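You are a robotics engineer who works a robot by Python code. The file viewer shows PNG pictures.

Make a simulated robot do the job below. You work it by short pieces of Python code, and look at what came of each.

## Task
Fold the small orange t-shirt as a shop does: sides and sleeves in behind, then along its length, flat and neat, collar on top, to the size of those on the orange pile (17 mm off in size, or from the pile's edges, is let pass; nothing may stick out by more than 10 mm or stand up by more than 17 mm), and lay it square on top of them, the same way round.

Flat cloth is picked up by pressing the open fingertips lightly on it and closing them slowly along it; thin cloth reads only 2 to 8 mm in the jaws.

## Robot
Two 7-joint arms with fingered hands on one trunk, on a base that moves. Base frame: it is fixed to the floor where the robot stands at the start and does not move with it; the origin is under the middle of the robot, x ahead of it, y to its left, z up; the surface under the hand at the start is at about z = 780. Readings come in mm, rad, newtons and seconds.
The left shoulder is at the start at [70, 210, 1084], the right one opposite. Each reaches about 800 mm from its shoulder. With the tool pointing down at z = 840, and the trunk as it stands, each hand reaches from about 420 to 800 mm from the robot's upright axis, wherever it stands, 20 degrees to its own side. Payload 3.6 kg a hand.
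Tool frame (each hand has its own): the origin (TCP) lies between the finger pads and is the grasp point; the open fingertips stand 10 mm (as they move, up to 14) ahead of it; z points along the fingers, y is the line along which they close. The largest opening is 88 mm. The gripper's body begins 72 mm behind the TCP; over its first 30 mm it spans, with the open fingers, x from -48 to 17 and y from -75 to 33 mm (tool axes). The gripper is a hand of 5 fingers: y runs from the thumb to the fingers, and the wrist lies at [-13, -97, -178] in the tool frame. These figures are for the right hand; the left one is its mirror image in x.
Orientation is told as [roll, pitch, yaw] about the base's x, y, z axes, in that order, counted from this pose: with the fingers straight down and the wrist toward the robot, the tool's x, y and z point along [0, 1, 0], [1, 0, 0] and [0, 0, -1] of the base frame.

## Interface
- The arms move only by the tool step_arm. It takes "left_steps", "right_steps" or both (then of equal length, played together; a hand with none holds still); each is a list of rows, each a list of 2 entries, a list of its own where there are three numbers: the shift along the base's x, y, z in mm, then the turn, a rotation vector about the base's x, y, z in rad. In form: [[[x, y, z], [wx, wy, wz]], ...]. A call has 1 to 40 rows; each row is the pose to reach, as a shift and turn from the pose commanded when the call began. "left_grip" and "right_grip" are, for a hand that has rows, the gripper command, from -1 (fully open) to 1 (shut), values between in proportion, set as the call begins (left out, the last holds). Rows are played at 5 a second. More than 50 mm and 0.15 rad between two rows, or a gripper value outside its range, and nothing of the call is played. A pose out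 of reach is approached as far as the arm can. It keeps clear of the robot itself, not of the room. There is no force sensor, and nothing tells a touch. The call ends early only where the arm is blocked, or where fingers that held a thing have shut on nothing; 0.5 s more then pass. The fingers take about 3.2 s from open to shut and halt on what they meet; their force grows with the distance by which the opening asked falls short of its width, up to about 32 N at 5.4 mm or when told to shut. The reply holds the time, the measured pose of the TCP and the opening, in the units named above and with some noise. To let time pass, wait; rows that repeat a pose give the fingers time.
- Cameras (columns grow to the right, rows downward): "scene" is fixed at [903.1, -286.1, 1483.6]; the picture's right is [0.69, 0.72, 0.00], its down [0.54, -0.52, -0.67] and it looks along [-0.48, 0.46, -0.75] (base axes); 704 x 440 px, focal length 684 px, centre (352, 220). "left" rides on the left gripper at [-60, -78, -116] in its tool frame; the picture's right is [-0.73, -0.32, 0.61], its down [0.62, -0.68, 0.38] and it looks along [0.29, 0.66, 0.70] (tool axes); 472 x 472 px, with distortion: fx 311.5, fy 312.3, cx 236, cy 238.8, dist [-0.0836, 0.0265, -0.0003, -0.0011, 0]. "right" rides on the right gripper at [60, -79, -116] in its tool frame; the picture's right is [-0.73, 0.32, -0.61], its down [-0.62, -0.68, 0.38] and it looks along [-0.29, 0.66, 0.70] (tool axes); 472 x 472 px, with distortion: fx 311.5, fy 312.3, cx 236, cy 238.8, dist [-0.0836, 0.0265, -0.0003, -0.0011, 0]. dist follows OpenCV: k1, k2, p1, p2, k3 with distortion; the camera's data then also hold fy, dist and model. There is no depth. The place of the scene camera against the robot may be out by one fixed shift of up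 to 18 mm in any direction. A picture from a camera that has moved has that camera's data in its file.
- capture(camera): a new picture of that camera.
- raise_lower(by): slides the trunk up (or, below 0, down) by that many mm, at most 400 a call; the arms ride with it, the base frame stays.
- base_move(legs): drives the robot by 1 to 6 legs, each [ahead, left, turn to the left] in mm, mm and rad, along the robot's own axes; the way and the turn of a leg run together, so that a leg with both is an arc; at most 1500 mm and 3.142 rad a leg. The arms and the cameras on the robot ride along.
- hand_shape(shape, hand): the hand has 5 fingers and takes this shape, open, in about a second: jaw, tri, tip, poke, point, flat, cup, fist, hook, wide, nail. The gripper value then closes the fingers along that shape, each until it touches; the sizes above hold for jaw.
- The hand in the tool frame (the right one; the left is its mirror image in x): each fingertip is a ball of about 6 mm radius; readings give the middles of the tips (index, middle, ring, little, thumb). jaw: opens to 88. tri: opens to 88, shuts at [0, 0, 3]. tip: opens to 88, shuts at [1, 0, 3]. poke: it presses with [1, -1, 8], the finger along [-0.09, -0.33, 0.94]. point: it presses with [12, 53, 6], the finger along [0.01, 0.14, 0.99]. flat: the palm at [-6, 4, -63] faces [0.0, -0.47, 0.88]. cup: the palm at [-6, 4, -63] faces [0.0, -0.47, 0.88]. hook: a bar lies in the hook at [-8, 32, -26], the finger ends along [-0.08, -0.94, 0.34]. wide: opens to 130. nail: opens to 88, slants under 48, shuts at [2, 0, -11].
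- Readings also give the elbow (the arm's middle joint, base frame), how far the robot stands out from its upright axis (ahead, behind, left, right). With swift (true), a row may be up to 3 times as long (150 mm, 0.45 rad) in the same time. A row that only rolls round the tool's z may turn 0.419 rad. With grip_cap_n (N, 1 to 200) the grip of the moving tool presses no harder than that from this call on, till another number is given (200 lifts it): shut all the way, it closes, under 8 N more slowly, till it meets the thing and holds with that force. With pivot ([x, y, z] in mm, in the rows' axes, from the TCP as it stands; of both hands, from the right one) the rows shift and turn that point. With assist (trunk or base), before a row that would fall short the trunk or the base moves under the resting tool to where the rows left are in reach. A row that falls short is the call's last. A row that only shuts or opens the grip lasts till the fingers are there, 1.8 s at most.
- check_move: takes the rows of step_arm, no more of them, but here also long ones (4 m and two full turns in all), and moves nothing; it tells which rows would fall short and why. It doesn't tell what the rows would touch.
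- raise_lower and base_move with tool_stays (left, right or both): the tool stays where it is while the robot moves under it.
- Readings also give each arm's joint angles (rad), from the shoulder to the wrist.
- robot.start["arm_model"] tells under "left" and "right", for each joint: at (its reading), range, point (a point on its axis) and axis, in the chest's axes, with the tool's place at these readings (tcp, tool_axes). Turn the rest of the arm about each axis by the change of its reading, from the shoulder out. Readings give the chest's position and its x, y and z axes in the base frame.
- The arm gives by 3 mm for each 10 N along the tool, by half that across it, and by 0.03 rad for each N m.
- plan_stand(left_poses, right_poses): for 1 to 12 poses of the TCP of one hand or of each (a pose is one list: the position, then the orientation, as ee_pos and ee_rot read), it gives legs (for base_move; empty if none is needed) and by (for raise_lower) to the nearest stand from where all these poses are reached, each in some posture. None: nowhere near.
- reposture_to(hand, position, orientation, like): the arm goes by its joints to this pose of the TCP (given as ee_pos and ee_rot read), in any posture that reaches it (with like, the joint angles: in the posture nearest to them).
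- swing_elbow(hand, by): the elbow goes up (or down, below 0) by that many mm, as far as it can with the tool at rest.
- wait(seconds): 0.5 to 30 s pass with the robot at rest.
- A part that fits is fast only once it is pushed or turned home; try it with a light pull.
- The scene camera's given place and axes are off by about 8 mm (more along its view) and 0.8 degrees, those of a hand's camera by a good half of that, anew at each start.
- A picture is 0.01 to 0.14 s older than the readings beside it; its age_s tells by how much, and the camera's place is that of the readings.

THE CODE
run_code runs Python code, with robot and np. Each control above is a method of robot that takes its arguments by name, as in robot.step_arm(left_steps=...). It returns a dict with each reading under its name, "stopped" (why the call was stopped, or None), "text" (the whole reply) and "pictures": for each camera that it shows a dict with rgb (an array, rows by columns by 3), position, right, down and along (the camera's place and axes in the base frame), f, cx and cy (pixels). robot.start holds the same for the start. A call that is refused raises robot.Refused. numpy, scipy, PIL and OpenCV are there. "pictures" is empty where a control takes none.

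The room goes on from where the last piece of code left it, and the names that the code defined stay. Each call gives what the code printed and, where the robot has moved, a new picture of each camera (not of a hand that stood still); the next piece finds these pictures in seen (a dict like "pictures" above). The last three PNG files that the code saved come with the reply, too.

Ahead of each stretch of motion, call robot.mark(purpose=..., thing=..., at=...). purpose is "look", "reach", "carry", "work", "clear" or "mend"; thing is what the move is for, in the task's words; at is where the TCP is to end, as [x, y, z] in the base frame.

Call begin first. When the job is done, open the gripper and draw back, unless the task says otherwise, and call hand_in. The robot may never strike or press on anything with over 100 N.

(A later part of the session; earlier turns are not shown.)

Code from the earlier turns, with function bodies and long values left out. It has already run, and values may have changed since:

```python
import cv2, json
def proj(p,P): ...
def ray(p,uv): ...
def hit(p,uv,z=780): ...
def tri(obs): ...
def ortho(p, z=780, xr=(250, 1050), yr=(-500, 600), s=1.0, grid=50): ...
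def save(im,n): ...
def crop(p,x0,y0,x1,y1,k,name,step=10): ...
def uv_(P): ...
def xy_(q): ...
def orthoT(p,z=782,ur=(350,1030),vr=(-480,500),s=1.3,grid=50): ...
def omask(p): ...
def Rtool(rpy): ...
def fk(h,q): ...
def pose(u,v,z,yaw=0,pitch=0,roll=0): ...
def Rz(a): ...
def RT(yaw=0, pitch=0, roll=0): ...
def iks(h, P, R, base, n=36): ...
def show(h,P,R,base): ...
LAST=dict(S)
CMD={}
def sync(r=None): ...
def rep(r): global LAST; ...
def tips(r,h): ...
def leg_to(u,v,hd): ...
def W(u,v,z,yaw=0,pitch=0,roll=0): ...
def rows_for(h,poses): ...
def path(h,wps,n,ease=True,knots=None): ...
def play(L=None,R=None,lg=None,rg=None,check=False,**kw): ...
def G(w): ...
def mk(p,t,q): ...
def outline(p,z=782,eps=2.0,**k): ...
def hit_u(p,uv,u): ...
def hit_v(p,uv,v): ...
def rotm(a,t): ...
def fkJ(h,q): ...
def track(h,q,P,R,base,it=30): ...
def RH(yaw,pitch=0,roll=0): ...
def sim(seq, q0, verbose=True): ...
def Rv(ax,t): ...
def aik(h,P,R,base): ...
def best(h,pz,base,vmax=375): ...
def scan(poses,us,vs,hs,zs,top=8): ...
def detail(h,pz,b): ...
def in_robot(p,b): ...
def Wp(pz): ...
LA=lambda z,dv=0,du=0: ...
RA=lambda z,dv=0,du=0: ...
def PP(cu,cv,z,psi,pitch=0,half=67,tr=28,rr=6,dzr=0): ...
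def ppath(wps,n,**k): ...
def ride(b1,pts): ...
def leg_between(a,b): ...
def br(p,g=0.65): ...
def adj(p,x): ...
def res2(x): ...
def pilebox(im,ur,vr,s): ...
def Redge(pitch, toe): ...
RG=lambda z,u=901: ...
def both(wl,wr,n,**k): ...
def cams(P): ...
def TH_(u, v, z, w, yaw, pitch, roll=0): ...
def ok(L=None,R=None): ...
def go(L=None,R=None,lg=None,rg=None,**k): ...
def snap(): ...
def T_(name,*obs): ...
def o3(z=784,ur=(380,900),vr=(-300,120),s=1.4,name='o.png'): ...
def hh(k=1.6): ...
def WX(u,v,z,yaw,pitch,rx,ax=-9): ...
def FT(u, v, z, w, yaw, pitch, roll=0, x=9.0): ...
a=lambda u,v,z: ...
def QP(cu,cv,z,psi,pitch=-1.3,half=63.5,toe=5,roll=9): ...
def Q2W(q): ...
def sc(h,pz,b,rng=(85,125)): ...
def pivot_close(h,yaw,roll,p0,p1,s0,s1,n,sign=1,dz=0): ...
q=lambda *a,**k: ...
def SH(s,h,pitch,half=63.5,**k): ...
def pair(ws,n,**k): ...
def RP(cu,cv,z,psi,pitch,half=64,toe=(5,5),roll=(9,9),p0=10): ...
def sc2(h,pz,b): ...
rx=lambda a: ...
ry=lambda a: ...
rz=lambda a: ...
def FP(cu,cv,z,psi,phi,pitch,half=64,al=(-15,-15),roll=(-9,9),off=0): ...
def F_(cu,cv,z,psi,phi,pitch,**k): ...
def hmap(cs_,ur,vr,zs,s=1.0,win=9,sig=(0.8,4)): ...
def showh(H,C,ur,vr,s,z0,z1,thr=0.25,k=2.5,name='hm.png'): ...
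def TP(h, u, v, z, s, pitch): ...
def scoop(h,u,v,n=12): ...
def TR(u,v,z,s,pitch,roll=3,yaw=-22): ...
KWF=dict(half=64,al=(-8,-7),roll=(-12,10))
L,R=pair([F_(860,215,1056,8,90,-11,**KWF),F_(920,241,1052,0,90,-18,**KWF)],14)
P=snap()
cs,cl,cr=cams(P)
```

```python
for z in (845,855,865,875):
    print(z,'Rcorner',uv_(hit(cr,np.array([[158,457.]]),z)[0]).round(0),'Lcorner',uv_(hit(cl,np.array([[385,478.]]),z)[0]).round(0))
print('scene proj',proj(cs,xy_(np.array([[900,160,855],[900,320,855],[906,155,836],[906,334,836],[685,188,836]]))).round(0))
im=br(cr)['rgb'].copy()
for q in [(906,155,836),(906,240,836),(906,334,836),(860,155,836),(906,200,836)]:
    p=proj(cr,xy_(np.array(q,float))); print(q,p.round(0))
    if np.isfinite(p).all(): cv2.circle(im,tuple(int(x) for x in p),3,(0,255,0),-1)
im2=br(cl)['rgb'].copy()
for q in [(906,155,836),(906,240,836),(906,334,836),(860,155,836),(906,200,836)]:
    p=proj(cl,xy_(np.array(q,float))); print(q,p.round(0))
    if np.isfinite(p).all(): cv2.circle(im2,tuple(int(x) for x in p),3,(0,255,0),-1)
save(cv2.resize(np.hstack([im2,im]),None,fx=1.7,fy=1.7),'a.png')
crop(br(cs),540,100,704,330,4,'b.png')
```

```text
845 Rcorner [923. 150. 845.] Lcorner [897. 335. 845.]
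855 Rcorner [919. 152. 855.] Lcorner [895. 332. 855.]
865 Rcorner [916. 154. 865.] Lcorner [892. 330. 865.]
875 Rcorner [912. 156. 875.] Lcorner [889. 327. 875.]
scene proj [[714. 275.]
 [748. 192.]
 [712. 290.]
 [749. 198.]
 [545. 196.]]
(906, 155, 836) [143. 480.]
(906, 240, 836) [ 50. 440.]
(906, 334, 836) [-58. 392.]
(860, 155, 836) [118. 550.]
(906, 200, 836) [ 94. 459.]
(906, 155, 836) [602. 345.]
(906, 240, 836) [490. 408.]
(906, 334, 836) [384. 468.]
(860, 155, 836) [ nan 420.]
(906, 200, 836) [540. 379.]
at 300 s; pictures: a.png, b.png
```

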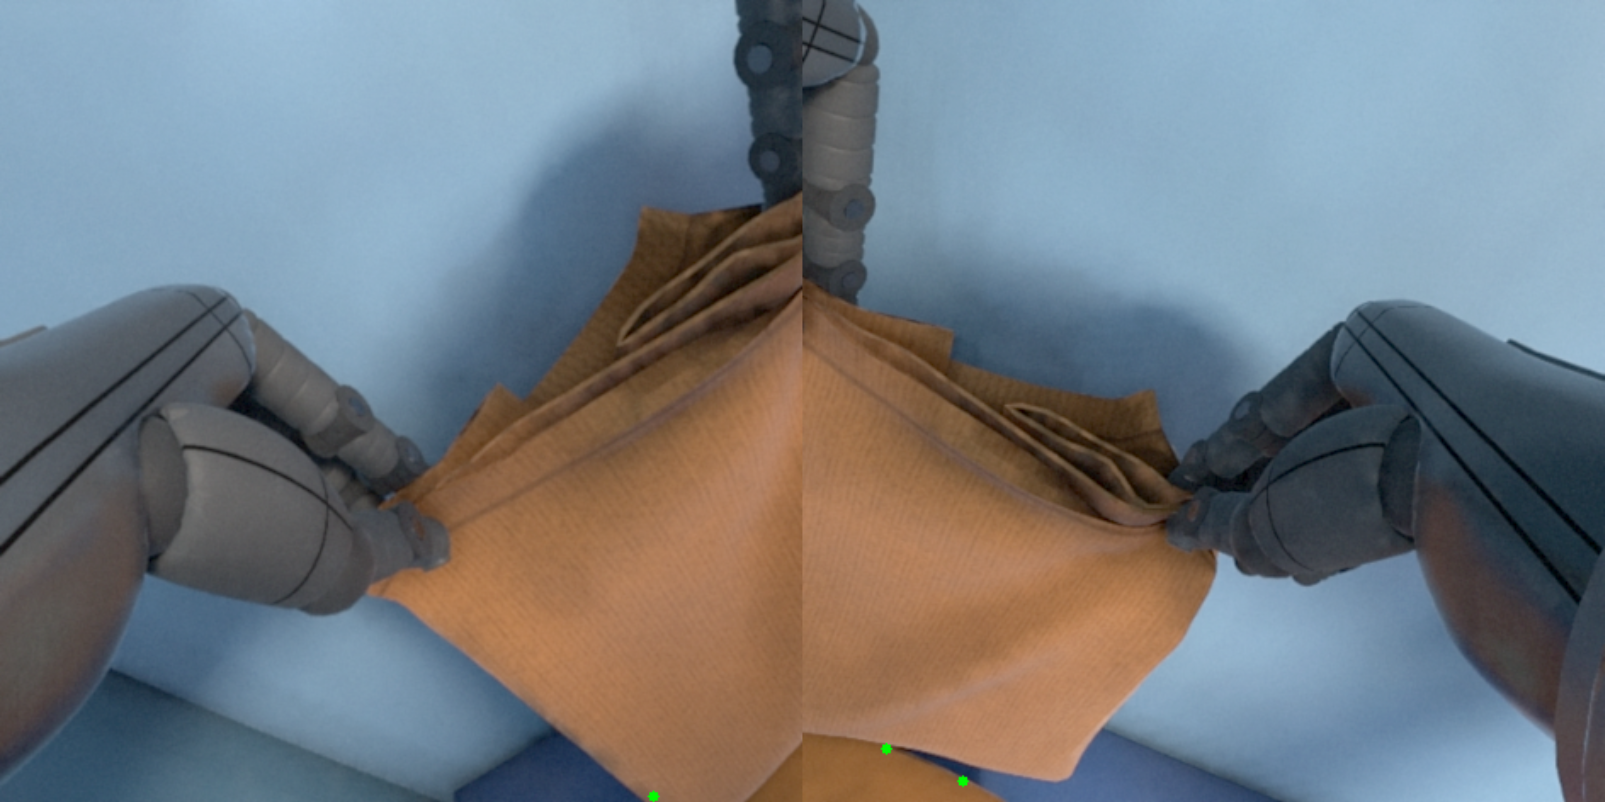

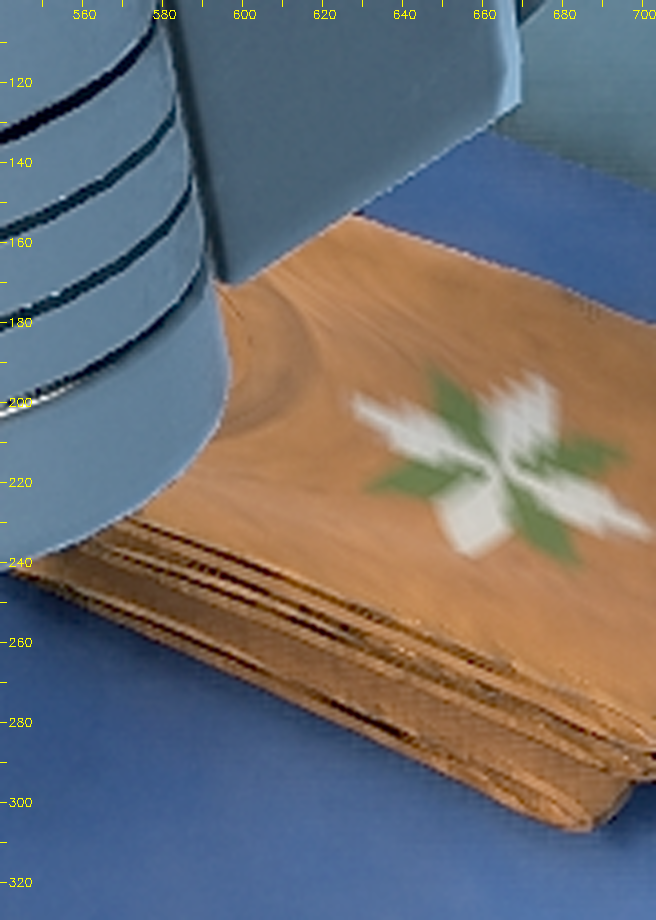

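```python
T_('R index PIP',(cl,(447,35)),(cr,(262,243)))
T_('R index DIP',(cl,(452,94)),(cr,(231,275)))
print(uv_(hit(cr,np.array([[180,428.],[270,470]]),780)).round(0), uv_(hit(cl,np.array([[270,467.],[322,432]]),780)).round(0))
for nm,wp in [('a',F_(923,242,1032,-6,92,-18,**KWF)),('b',F_(900,242,1020,-4,100,-16,**KWF)),('c',F_(855,242,1000,-2,115,-12,**KWF))]:
    L,R=pair([wp],6); print(nm,ok(L,R))
```

```text
R index PIP [ 922.   180.2 1086.8] [[-0.1, -0.1], [-0.1, 0.2]]
R index DIP [ 922.6  184.5 1064.6] [[2.8, 2.0], [0.8, -2.5]]
[[986. 125. 780.]
 [981.   3. 780.]] [[977. 472. 780.]
 [982. 394. 780.]]
a True
b True
c True
at 300 s; pictures: scene
```

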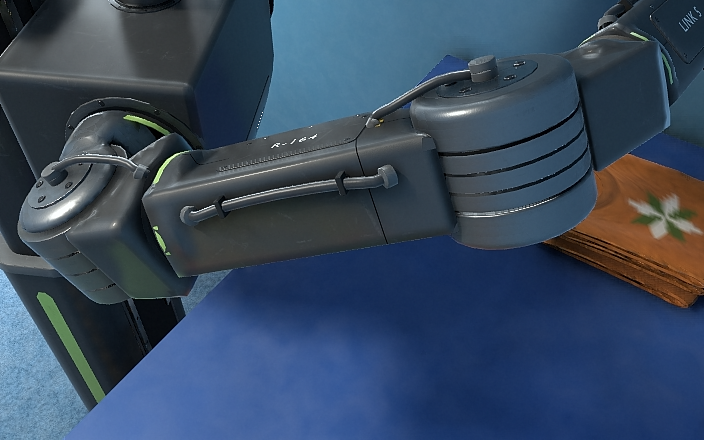

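```python
L,R=pair([F_(924,242,1032,-6,92,-18,**KWF),F_(890,242,1019,-4,102,-15,**KWF),F_(845,242,1003,-2,116,-11,**KWF)],12)
r=go(L,R)
P=snap(); cs,cl,cr=cams(P); hh()
```

```text
t 303.0 stopped None
left uvz [ 847.3  306.7 1002.8] rpy [ -4.7 -11.3  -0.1] open 0.0 elbow [ 424.  353. 1140.] q [1.81, 0.672, -1.719, 1.326, 1.658, -0.771, 0.227]
right uvz [ 843.3  177.7 1002.7] rpy [ 16.4 -11.2  -0.1] open 0.0 elbow [ 721. -173. 1215.] q [2.051, 0.133, -1.977, 1.522, 1.154, -1.262, 2.049]
base [ 307.4 -133.4] 27.18 chest z 1083.4 out [720.0, 270.0, 450.0, 290.0]
  err left [ 0.1  0.8 -0.2] tips [[-5.5, 6.6, 5.0], [11.3, 4.5, 3.9], [24.0, -2.4, 0.2], [35.5, 1.1, -10.5], [-0.5, -8.3, 2.1]]
  err right [ 0.6 -0.3 -0.3] tips [[6.5, 2.9, 4.1], [-9.5, 4.7, 5.2], [-23.3, -1.9, -0.4], [-35.9, 0.2, -10.7], [-1.4, -3.7, 3.2]]
at 303 s; pictures: scene, right, left, h.png
```

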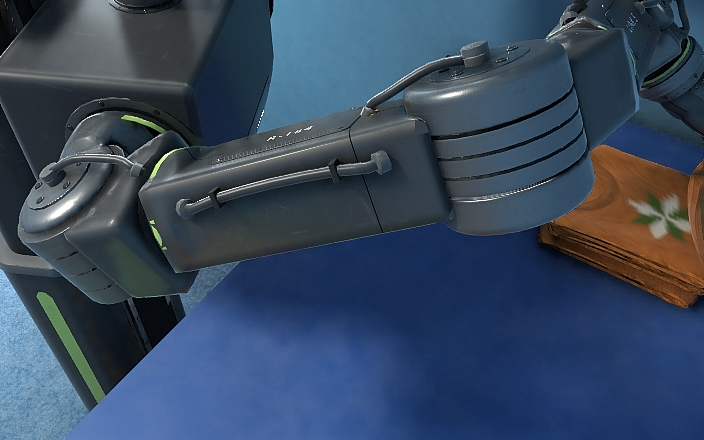

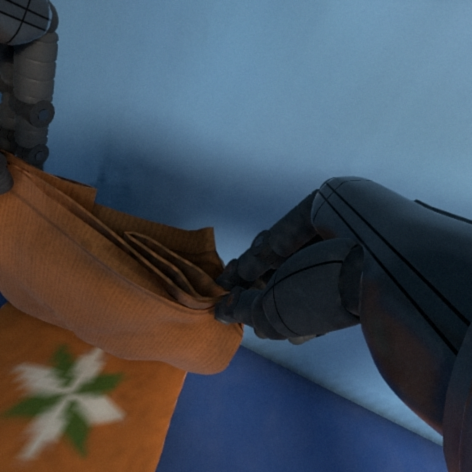

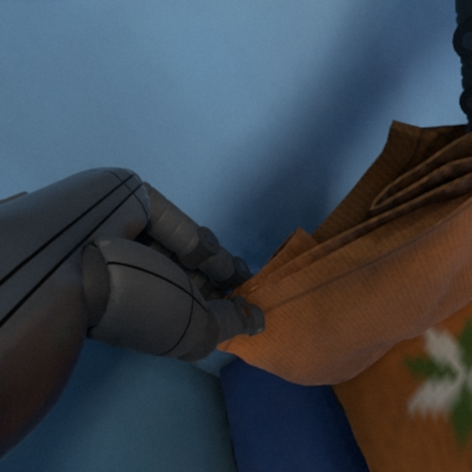

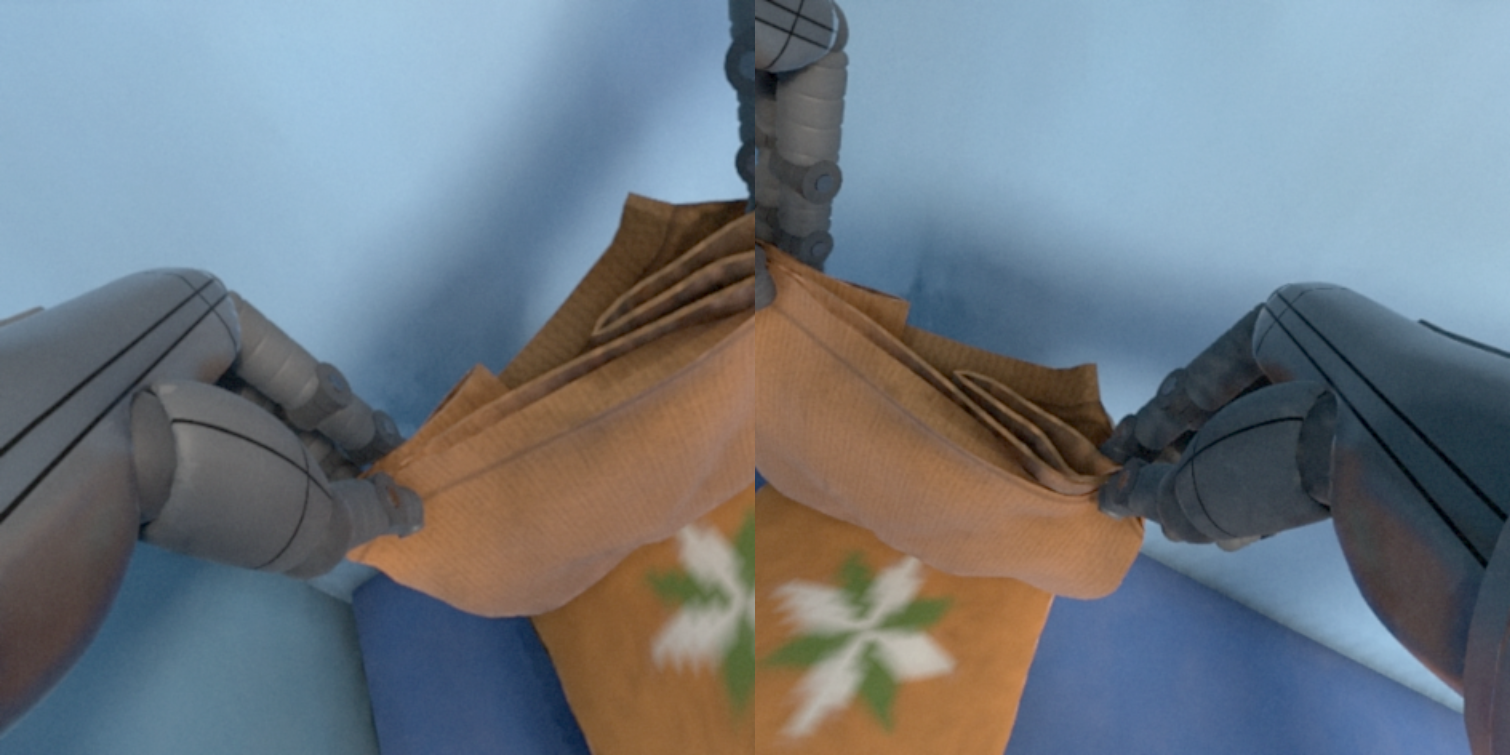

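```python
save(np.hstack([pilebox(orthoT(br(c),838,(640,960),(80,400),1.6),(640,960),(80,400),1.6) for c in (cl,cr,cs)]),'o0.png')
L,R=pair([F_(805,242,972,-1,130,-9,**KWF),F_(768,241,930,0,146,-8,**KWF)],9)
r=go(L,R)
P=snap(); cs,cl,cr=cams(P); hh()
save(np.hstack([pilebox(orthoT(br(c),850,(640,960),(80,400),1.6),(640,960),(80,400),1.6) for c in (cl,cr,cs)]),'o.png')
```

```text
t 309.0 stopped None
left uvz [767.5 305.7 930. ] rpy [-7.4 -8.1  5.9] open 0.0 elbow [ 356.  383. 1123.] q [1.799, 0.915, -1.857, 1.712, 1.401, -0.689, 0.586]
right uvz [768.2 176.8 929.5] rpy [13.9 -8.2  5.3] open 0.0 elbow [ 721. -153. 1196.] q [1.983, 0.077, -2.009, 1.714, 1.087, -1.288, 2.227]
base [ 307.4 -133.4] 27.18 chest z 1083.8 out [650.0, 270.0, 510.0, 280.0]
  err left [-0.5  0.7  0. ] tips [[-5.5, 6.6, 5.0], [11.3, 4.5, 3.9], [24.0, -2.4, 0.2], [35.5, 1.1, -10.5], [-0.5, -8.3, 2.1]]
  err right [ 0.2 -0.2 -0.5] tips [[6.5, 2.9, 4.1], [-9.5, 4.7, 5.2], [-23.3, -1.9, -0.4], [-35.9, 0.2, -10.7], [-1.4, -3.7, 3.2]]
at 309 s; pictures: scene, right, left, o0.png, h.png, o.png
```

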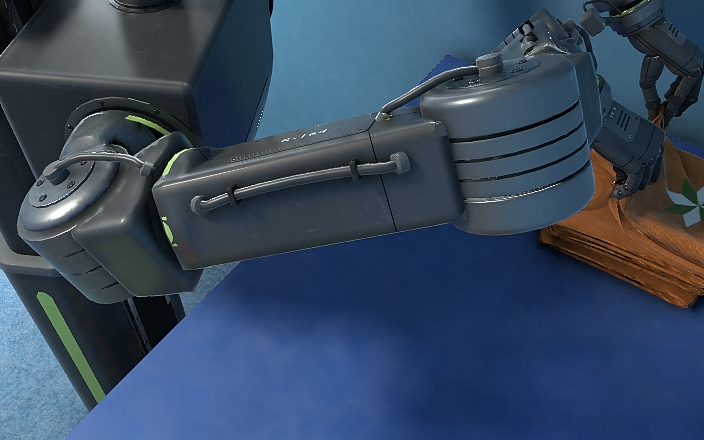

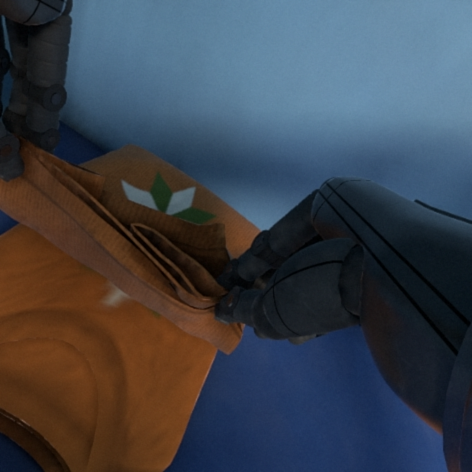

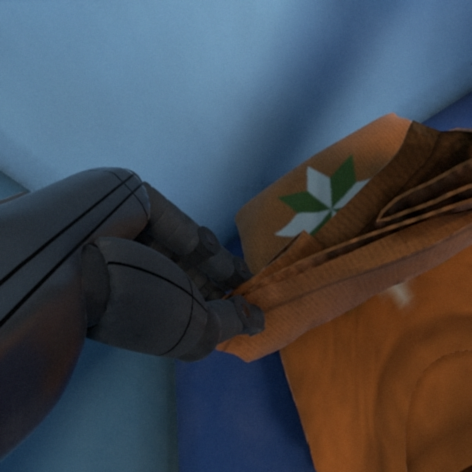

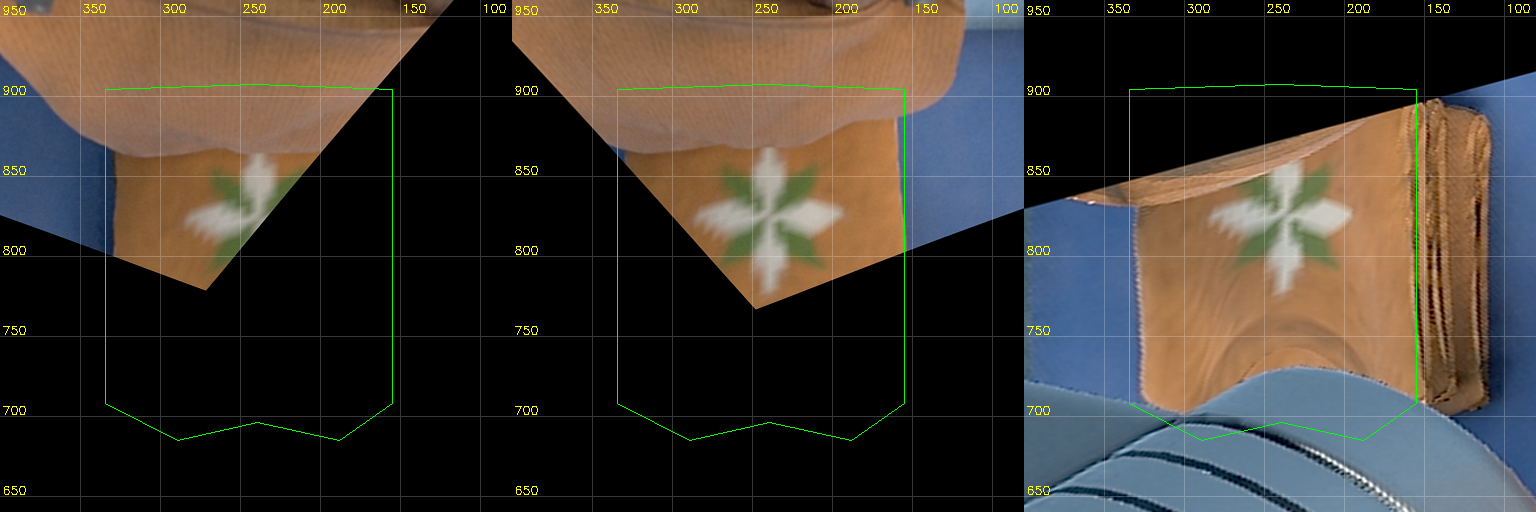

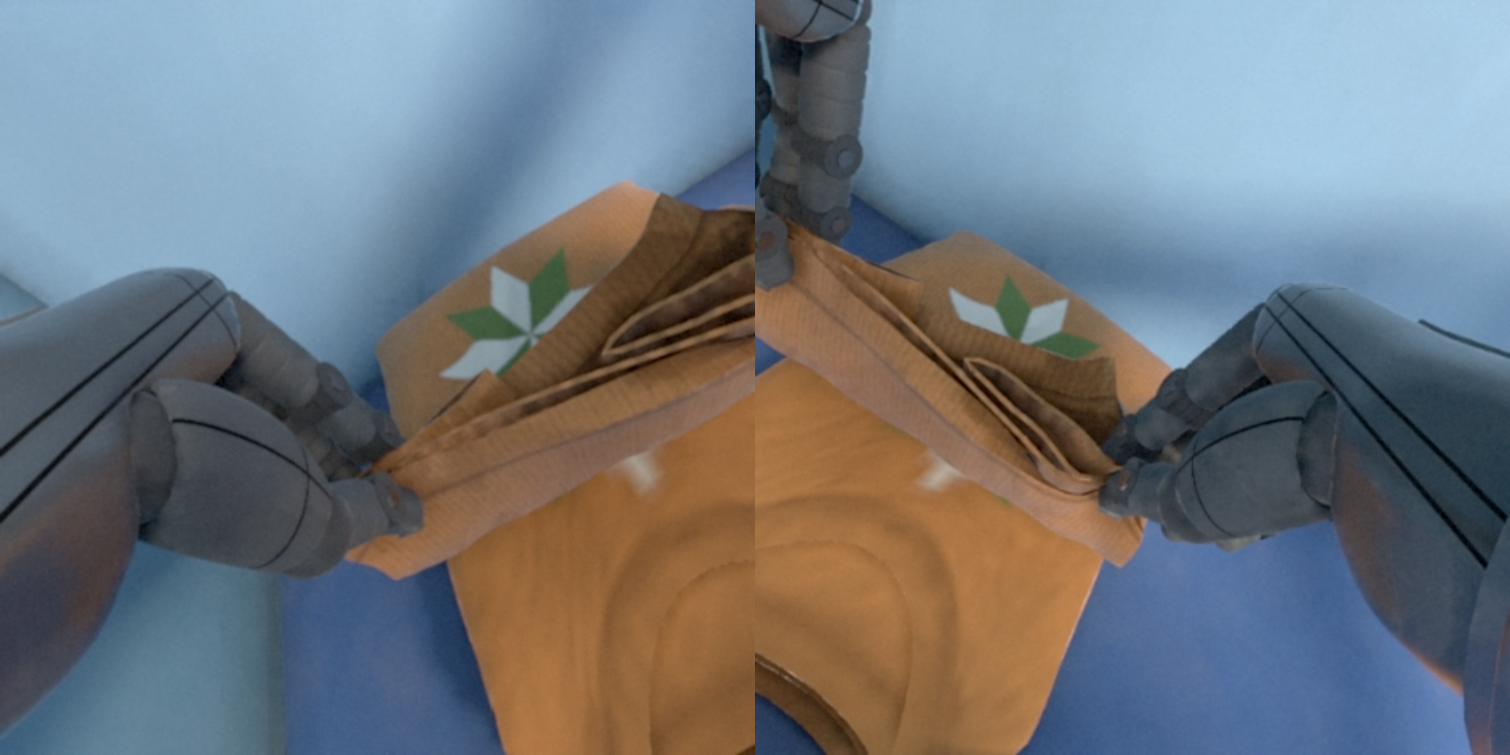

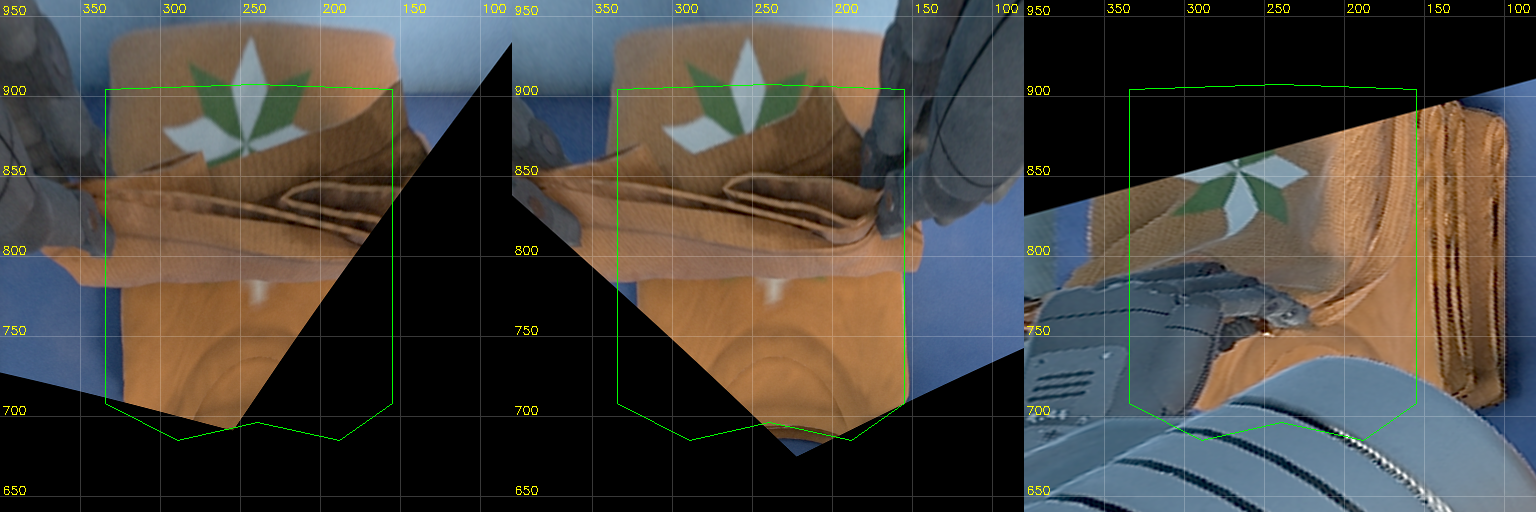

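```python
crop(br(cl),210,90,450,280,4,'a.png'); crop(br(cr),60,120,300,310,4,'b.png')
```

```text
at 309 s; pictures: a.png, b.png
```

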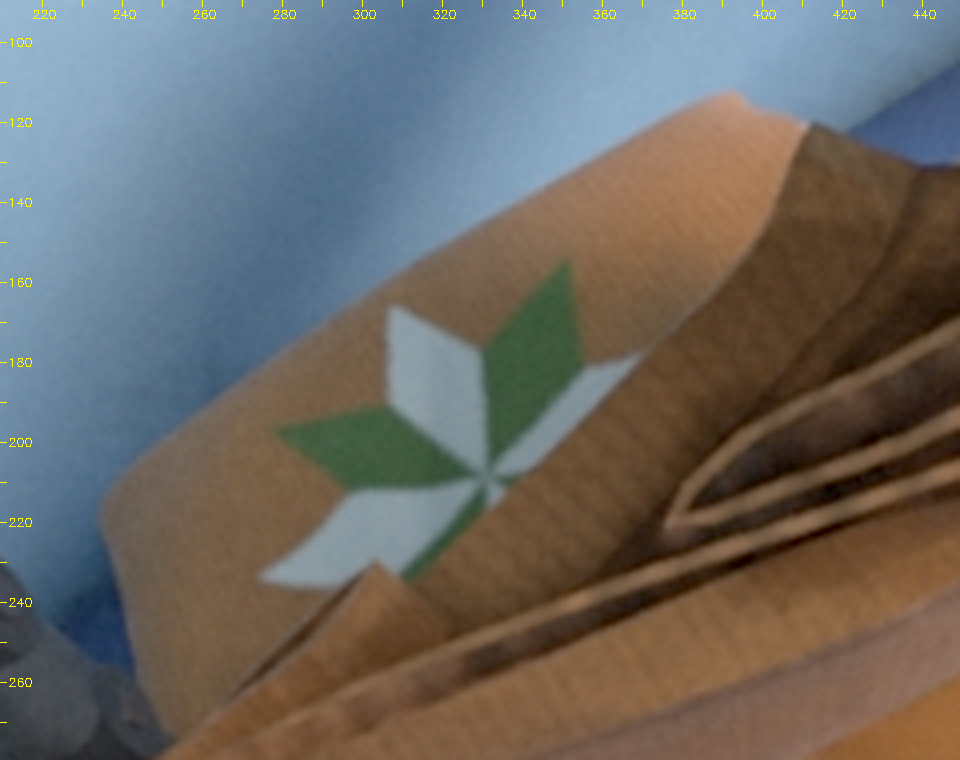

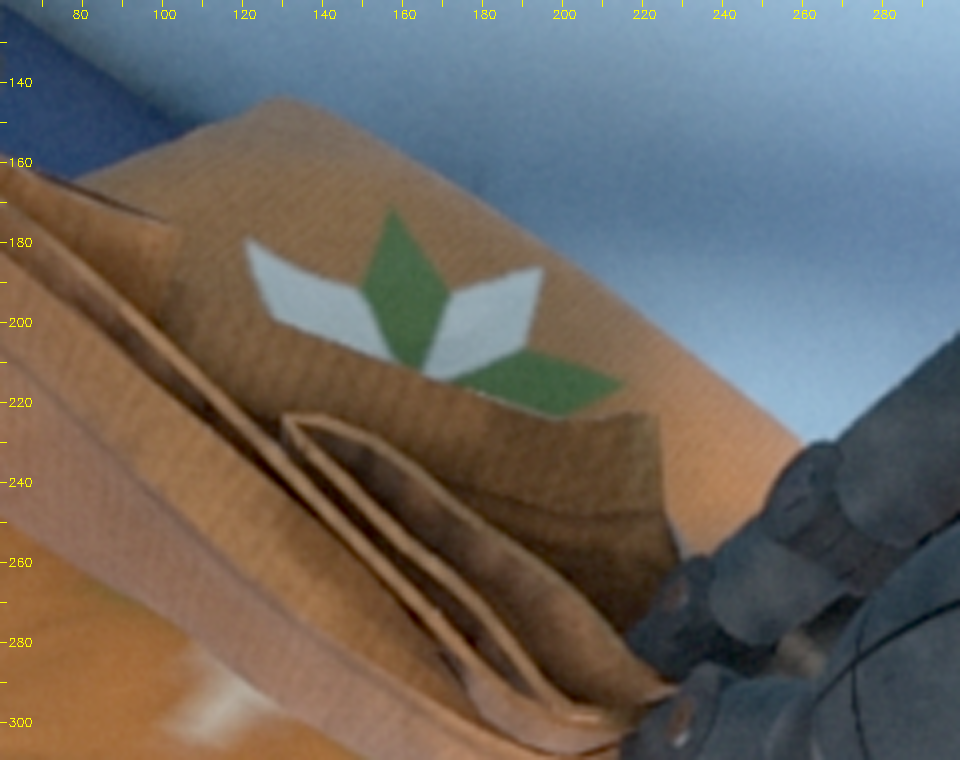

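```python
T_('star far',(cl,(307,165)),(cr,(195,186)))
T_('green L',(cl,(277,197)),(cr,(157.5,170)))
T_('green R',(cl,(351,153)),(cr,(216,215.5)))
T_('white L',(cl,(273,234)),(cr,(121,178.5)))
T_('corner L',(cl,(235,216)),(cr,(130,144)))
T_('collar R',(cl,(412,120)),(cr,(223,222)))
T_('collar L',(cl,(303,230)),(cr,(104,176)))
for z in (855,862,870):
    print(z,uv_(hit(cl,np.array([[235,216],[280,178],[340,138],[392,112.]]),z)).round(0).tolist(), uv_(hit(cr,np.array([[130,144],[180,170],[260,230.]]),z)).round(0).tolist())
crop(br(cs),560,100,704,330,4,'b.png')
```

```text
star far [894.3 244.6 882. ] [[0.3, 0.5], [0.3, -0.4]]
green L [881.6 277.6 881.8] [[-0.2, -0.3], [-0.2, 0.3]]
green R [876.7 213.4 882.1] [[0.4, 0.7], [0.4, -0.6]]
white L [853.4 293.1 875.7] [[-0.0, -0.1], [-0.1, 0.1]]
corner L [910.9 323.5 866.4] [[-0.1, -0.2], [-0.1, 0.2]]
collar R [793.2 203.  947. ] [[0.1, 0.2], [0.1, -0.2]]
collar L [777.6 263.8 940.8] [[-0.1, -0.2], [-0.2, 0.2]]
855 [[926.0, 328.0, 855.0], [938.0, 271.0, 855.0], [939.0, 204.0, 855.0], [930.0, 157.0, 855.0]] [[927.0, 331.0, 855.0], [939.0, 276.0, 855.0], [931.0, 170.0, 855.0]]
862 [[916.0, 325.0, 862.0], [928.0, 271.0, 862.0], [930.0, 206.0, 862.0], [920.0, 160.0, 862.0]] [[917.0, 327.0, 862.0], [929.0, 273.0, 862.0], [922.0, 171.0, 862.0]]
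870 [[906.0, 322.0, 870.0], [917.0, 270.0, 870.0], [918.0, 208.0, 870.0], [909.0, 165.0, 870.0]] [[906.0, 321.0, 870.0], [918.0, 270.0, 870.0], [911.0, 172.0, 870.0]]
at 309 s; pictures: b.png
```

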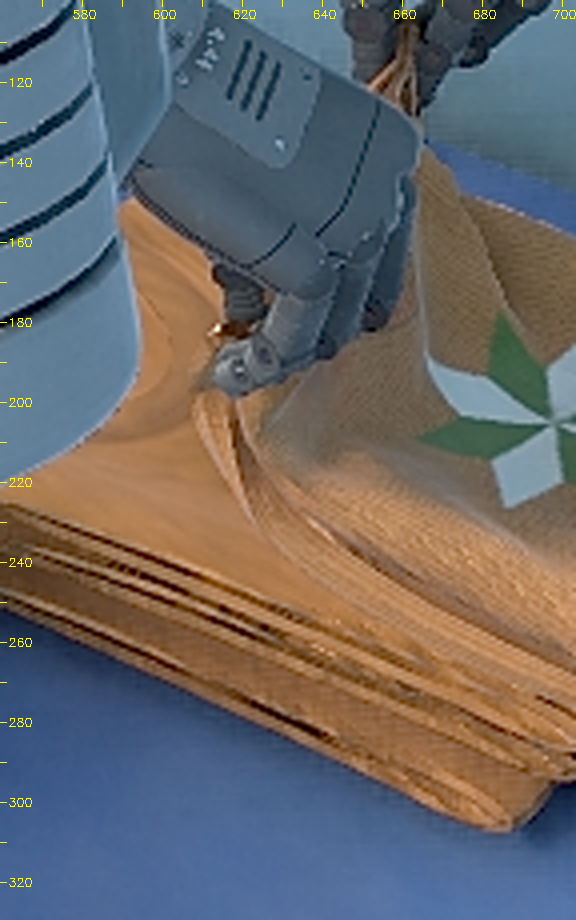

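```python
L,R=pair([F_(745,240,895,0,163,-6,**KWF),F_(729,239.5,868,0,178,-5,**KWF)],8)
r=go(L,R)
P=snap(); cs,cl,cr=cams(P); hh()
save(np.hstack([pilebox(orthoT(br(c),865,(640,960),(80,400),1.6),(640,960),(80,400),1.6) for c in (cl,cr,cs)]),'o.png')
crop(br(cs),520,100,704,330,4,'b.png')
```

```text
t 314.6 stopped None
left uvz [728.6 304.1 868.4] rpy [-11.7  -5.1   8.1] open 0.0 elbow [ 329.  392. 1097.] q [1.686, 1.014, -1.883, 1.801, 1.328, -0.614, 0.658]
right uvz [729.  175.2 868.5] rpy [10.1 -5.   6.8] open 0.0 elbow [ 717. -127. 1167.] q [1.885, -0.01, -2.047, 1.723, 1.073, -1.312, 2.293]
base [ 307.4 -133.4] 27.18 chest z 1084.4 out [610.0, 270.0, 530.0, 270.0]
  err left [-0.4  0.6  0.4] tips [[-5.5, 6.6, 5.0], [11.3, 4.5, 3.9], [24.0, -2.4, 0.2], [35.5, 1.1, -10.5], [-0.5, -8.3, 2.1]]
  err right [-0.  -0.3  0.5] tips [[6.5, 2.9, 4.1], [-9.5, 4.7, 5.2], [-23.3, -1.9, -0.4], [-35.9, 0.2, -10.7], [-1.4, -3.7, 3.2]]
at 315 s; pictures: scene, right, left, h.png, o.png, b.png
```

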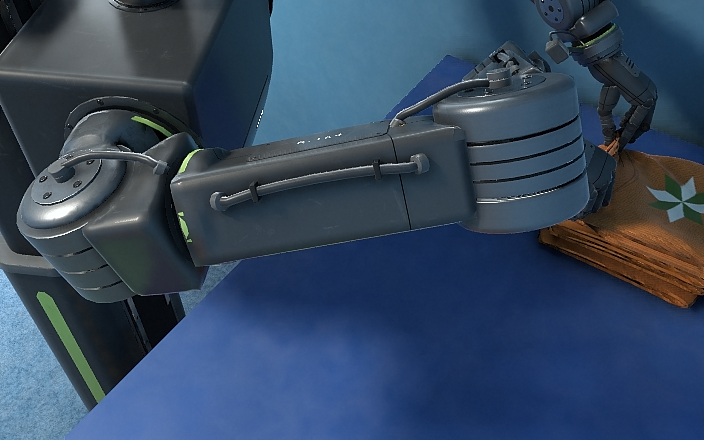

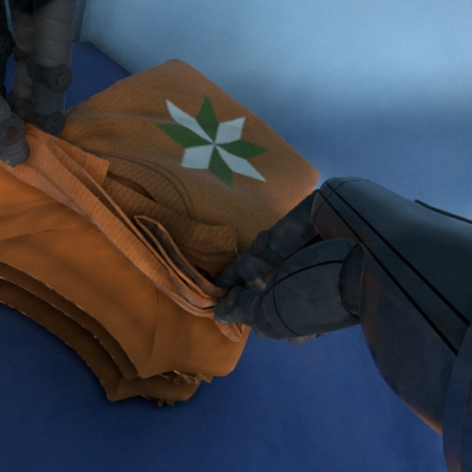

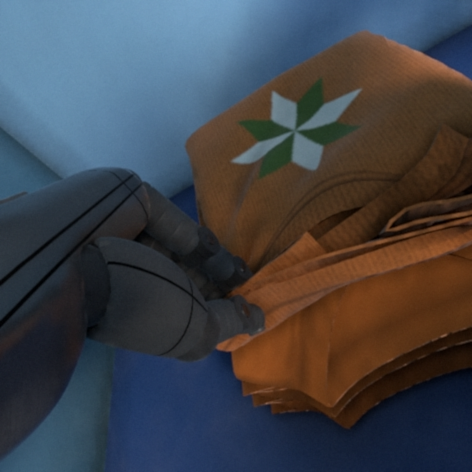

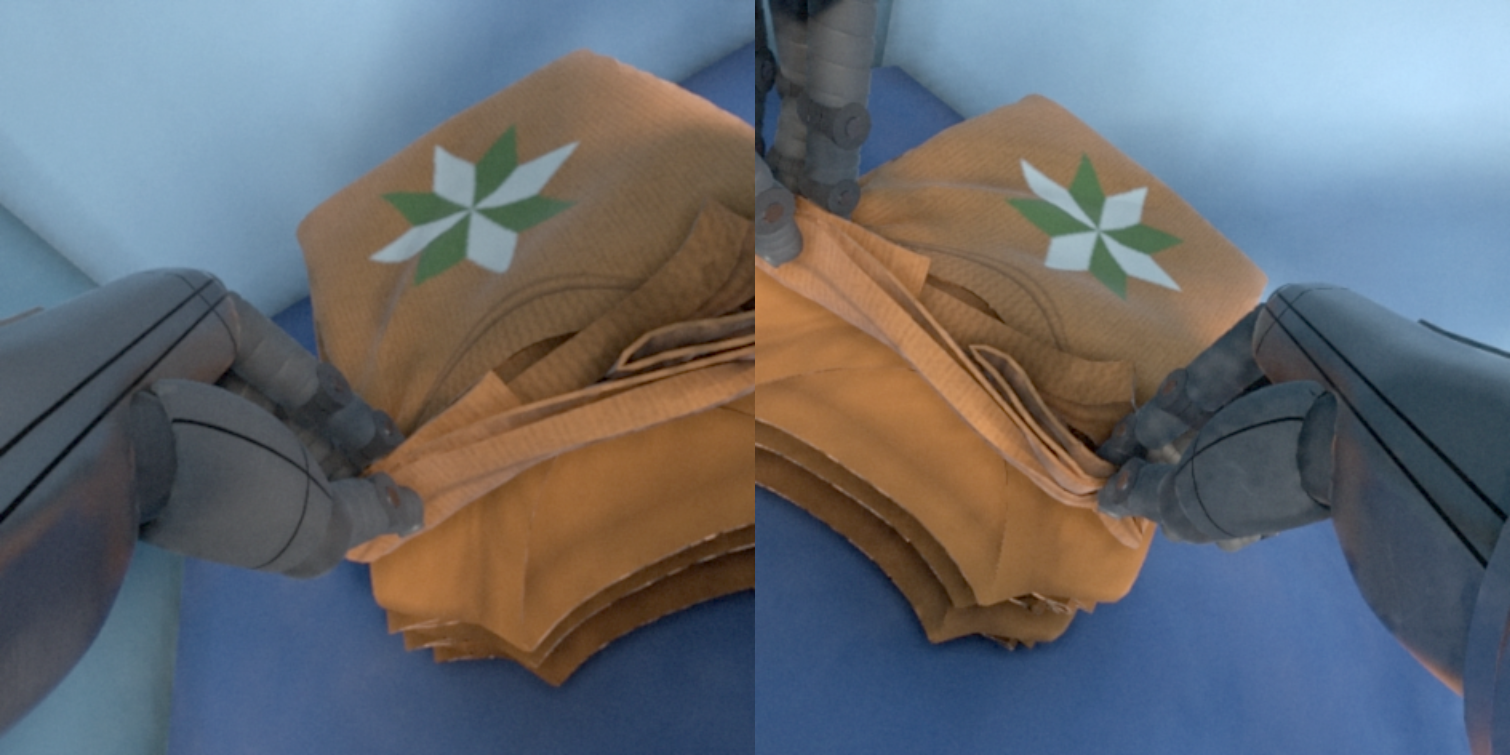

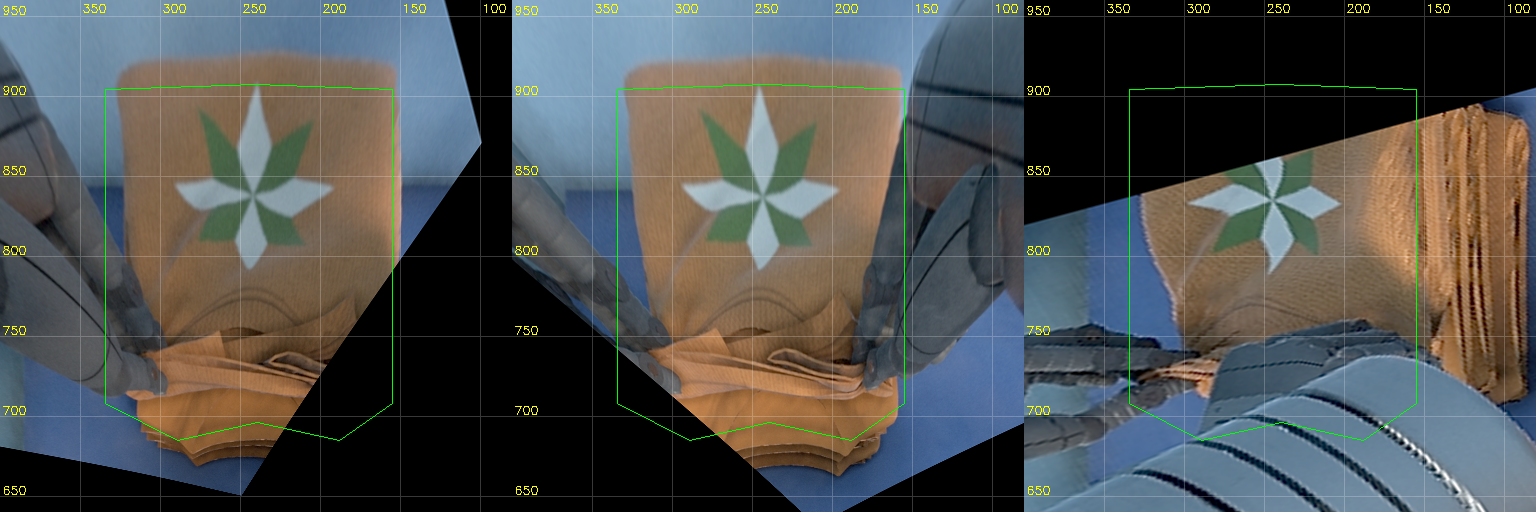

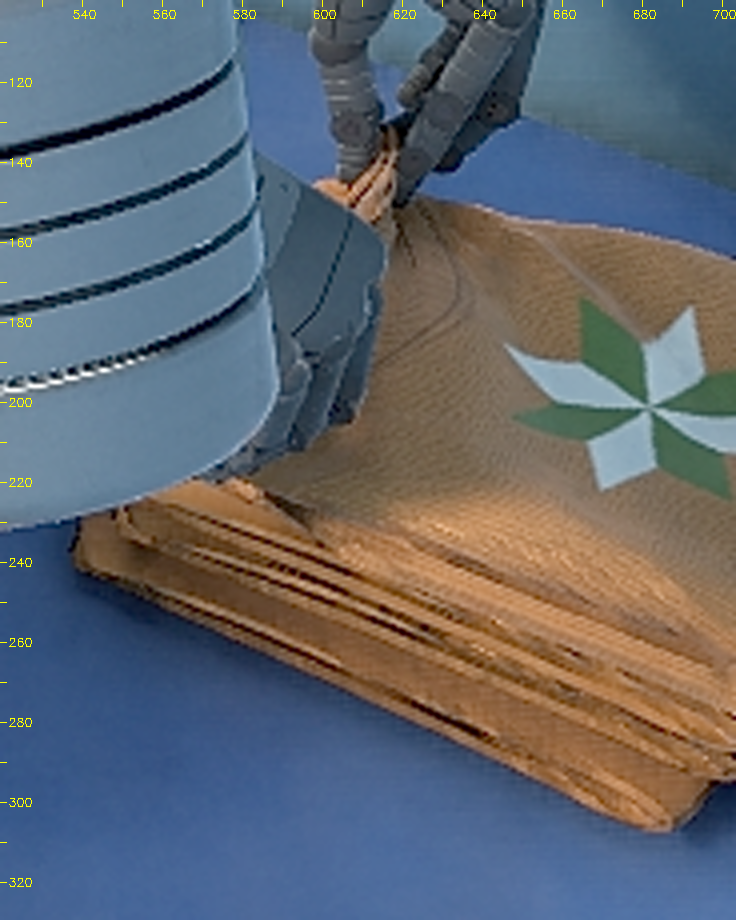

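```python
ur=(680,940);vr=(130,350)
H,C=hmap([cl,cr],ur,vr,np.arange(830,895,1.0),1.5,9); showh(H,C,ur,vr,1.5,835,885)
T_('star c',(cl,(295,130.5)),(cr,(214.5,144)))
T_('star far',(cl,(272,90.5)),(cr,(245,117)))
T_('corner L',(cl,(186,145)),(cr,(174,58.5)))
T_('corner R',(cl,(364,30.5)),(cr,(320,173)))
T_('collar R',(cl,(443,125)),(cr,(236,226)))
T_('collar L',(cl,(307,232)),(cr,(110,161)))
T_('pile collar L',(cl,(332,408)),(cr,(-30,260)))
for z in (836,838): print(uv_(hit(cl,np.array([[332,408.],[234,376]]),z)).round(0).tolist(),uv_(hit(cr,np.array([[141,378.],[228,375]]),z)).round(0).tolist())
```

```text
star c [832.3 242.3 868. ] [[0.1, 0.2], [0.1, -0.1]]
star far [880.6 241.5 877.1] [[0.2, 0.5], [0.2, -0.3]]
corner L [894.2 323.  870.9] [[-0.5, -0.8], [-0.6, 0.8]]
corner R [897.5 161.  873.2] [[-0.0, 0.1], [-0.0, 0.0]]
collar R [748.6 196.9 890.9] [[-0.0, 0.0], [-0.0, 0.0]]
collar L [736.7 262.2 884.1] [[-0.2, -0.7], [-0.6, 0.5]]
pile collar L [684.6 287.4 825.4] [[0.0, 0.3], [0.3, -0.1]]
[[682.0, 285.0, 836.0], [711.0, 329.0, 836.0]] [[685.0, 189.0, 836.0], [712.0, 150.0, 836.0]]
[[682.0, 285.0, 838.0], [710.0, 328.0, 838.0]] [[684.0, 189.0, 838.0], [711.0, 151.0, 838.0]]
at 315 s; pictures: hm.png
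```

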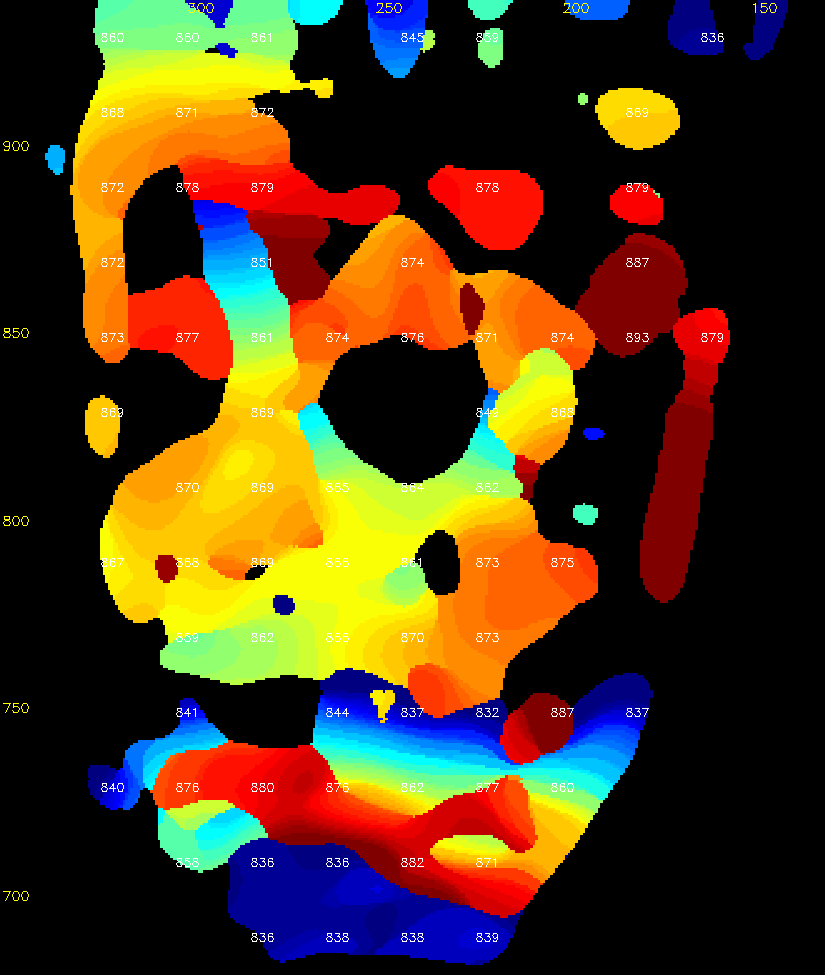

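```python
B=(307.4,-133.4,27.18,1084)
for cu,z in ((729,868),(722,860),(695,859),(690,900),(720,930),(740,960)):
    a,b=FP(cu,239.5,z,0,180,-5,**KWF); print(cu,z); detail('left',a,B); detail('right',b,B)
print(tips(r,'left').round(1)); print(tips(r,'right').round(1))
```

```text
729 868
   left d=427 best 0.73@95 ok (np.int64(45), np.int64(120)) m110 0.42 q110 [ 1.9  0.9 -2.1  1.8  1.4 -0.5  0.6] elbow v max 387 @110 381
   right d=441 best 0.28@135 ok (np.int64(125), np.int64(155)) m110 -0.02 q110 [ 1.7  0.  -1.9  1.7  1.  -1.4  2.2] 
722 860
   left d=422 best 0.74@95 ok (np.int64(45), np.int64(120)) m110 0.42 q110 [ 1.9  1.  -2.1  1.8  1.4 -0.5  0.7] elbow v max 388 @110 383
   right d=440 best 0.27@135 ok (np.int64(125), np.int64(155)) m110 -0.02 q110 [ 1.7  0.  -1.9  1.7  1.  -1.4  2.2] 
695 859
   left d=401 best 0.64@90 ok (np.int64(50), np.int64(115)) m110 0.36 q110 [ 1.9  1.  -2.2  1.9  1.3 -0.5  0.7] elbow v max 391 @110 387
   right d=431 best 0.23@135 ok (np.int64(125), np.int64(150)) m110 -0.07 q110 [ 1.7 -0.  -1.9  1.7  1.  -1.5  2.3] 
690 900
   left d=393 best 0.61@90 ok (np.int64(55), np.int64(115)) m110 0.29 q110 [ 2.1  1.  -2.3  1.9  1.5 -0.5  0.6] elbow v max 392 @110 384
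   right d=426 best 0.24@140 ok (np.int64(130), np.int64(155)) m110 -0.11 q110 [ 1.8  0.  -1.8  1.8  1.  -1.5  2.2] 
720 930
   left d=416 best 0.65@100 ok (np.int64(55), np.int64(120)) m110 0.36 q110 [ 2.1  1.  -2.2  1.8  1.6 -0.6  0.6] elbow v max 389 @110 378
   right d=435 best 0.30@140 ok (np.int64(125), np.int64(160)) m110 -0.08 q110 [ 1.8  0.1 -1.8  1.7  1.1 -1.5  2.1] 
740 960
   left d=434 best 0.67@100 ok (np.int64(60), np.int64(120)) m110 0.40 q110 [ 2.1  0.9 -2.2  1.7  1.7 -0.6  0.5] elbow v max 385 @110 371
   right d=444 best 0.31@145 ok (np.int64(125), np.int64(165)) m110 -0.07 q110 [ 1.9  0.1 -1.8  1.7  1.1 -1.5  2. ] 
[[736.3 298.7 865.2]
 [732.1 314.9 862.7]
 [723.4 327.  863.1]
 [724.2 340.7 871.6]
 [720.7 302.  865.7]]
[[731.2 182.7 865.9]
 [735.2 167.5 862.2]
 [730.1 152.2 864.7]
 [733.2 138.3 872.8]
 [725.7 174.  864.8]]
at 315 s; pictures: none, as the robot has not moved
```

```python
L,R=pair([F_(723,239.5,860,0,180,-5,**KWF)],3)
r=go(L,R)
mk('clear','small orange t-shirt',(692,239.5,859))
L,R=pair([F_(692,239.5,859,0,180,-5,**{**KWF,'half':65})],10,ease=False)
r=go(L,R,G(50),G(50))
P=snap(); cs,cl,cr=cams(P); hh()
print(tips(r,'left').round(1)); print(tips(r,'right').round(1))
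save(np.hstack([pilebox(orthoT(br(c),862,(640,960),(80,400),1.6),(640,960),(80,400),1.6) for c in (cl,cr,cs)]),'o.png')
```

```text
t 316.0 stopped None
left uvz [723.  303.3 862.8] rpy [-11.7  -5.2   8.1] open 0.0 elbow [ 325.  393. 1094.] q [1.672, 1.03, -1.887, 1.819, 1.302, -0.602, 0.672]
right uvz [724.2 174.1 862.4] rpy [10.1 -5.2  6.7] open 0.0 elbow [ 716. -123. 1163.] q [1.873, -0.021, -2.053, 1.728, 1.059, -1.323, 2.313]
base [ 307.5 -133.4] 27.18 chest z 1084.4 out [610.0, 270.0, 530.0, 270.0]
  err left [ 0.  -0.2  2.8] tips [[-5.5, 6.6, 5.0], [11.3, 4.5, 3.9], [24.0, -2.4, 0.2], [35.5, 1.1, -10.5], [-0.5, -8.3, 2.1]]
  err right [ 1.2 -1.4  2.4] tips [[6.5, 2.9, 4.1], [-9.5, 4.7, 5.2], [-23.3, -1.9, -0.4], [-35.9, 0.2, -10.7], [-1.4, -3.7, 3.2]]
t 319.4 stopped None
left uvz [691.7 304.4 858.4] rpy [-11.7  -5.    8.1] open 49.0 elbow [ 296.  396. 1094.] q [1.696, 1.122, -1.923, 1.922, 1.262, -0.6, 0.693]
right uvz [692.3 174.2 858.6] rpy [10.1 -4.9  6.8] open 49.3 elbow [ 716. -116. 1148.] q [1.82, -0.04, -1.986, 1.775, 1.028, -1.426, 2.354]
base [ 307.4 -133.4] 27.18 chest z 1083.9 out [600.0, 270.0, 550.0, 270.0]
  err left [-0.3 -0.1 -0.6] tips [[-5.1, 30.6, 3.4], [9.9, 31.0, 2.9], [22.8, 30.8, 0.4], [35.9, 32.6, -10.3], [0.0, -30.8, 2.2]]
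  err right [ 0.3 -0.3 -0.4] tips [[5.9, 31.3, 3.3], [-10.3, 30.9, 3.6], [-23.6, 31.3, 0.2], [-35.6, 32.8, -10.0], [-0.3, -32.2, 2.0]]
[[722.9 303.1 858.8]
 [721.4 317.9 856.3]
 [719.4 330.8 856.1]
 [718.4 345.8 864. ]
 [661.6 299.7 853.6]]
[[722.7 184.3 859.1]
 [724.5 168.5 855.9]
 [726.4 154.9 857. ]
 [728.8 141.5 865. ]
 [660.6 170.5 853.8]]
at 319 s; pictures: scene, right, left, h.png, o.png
```

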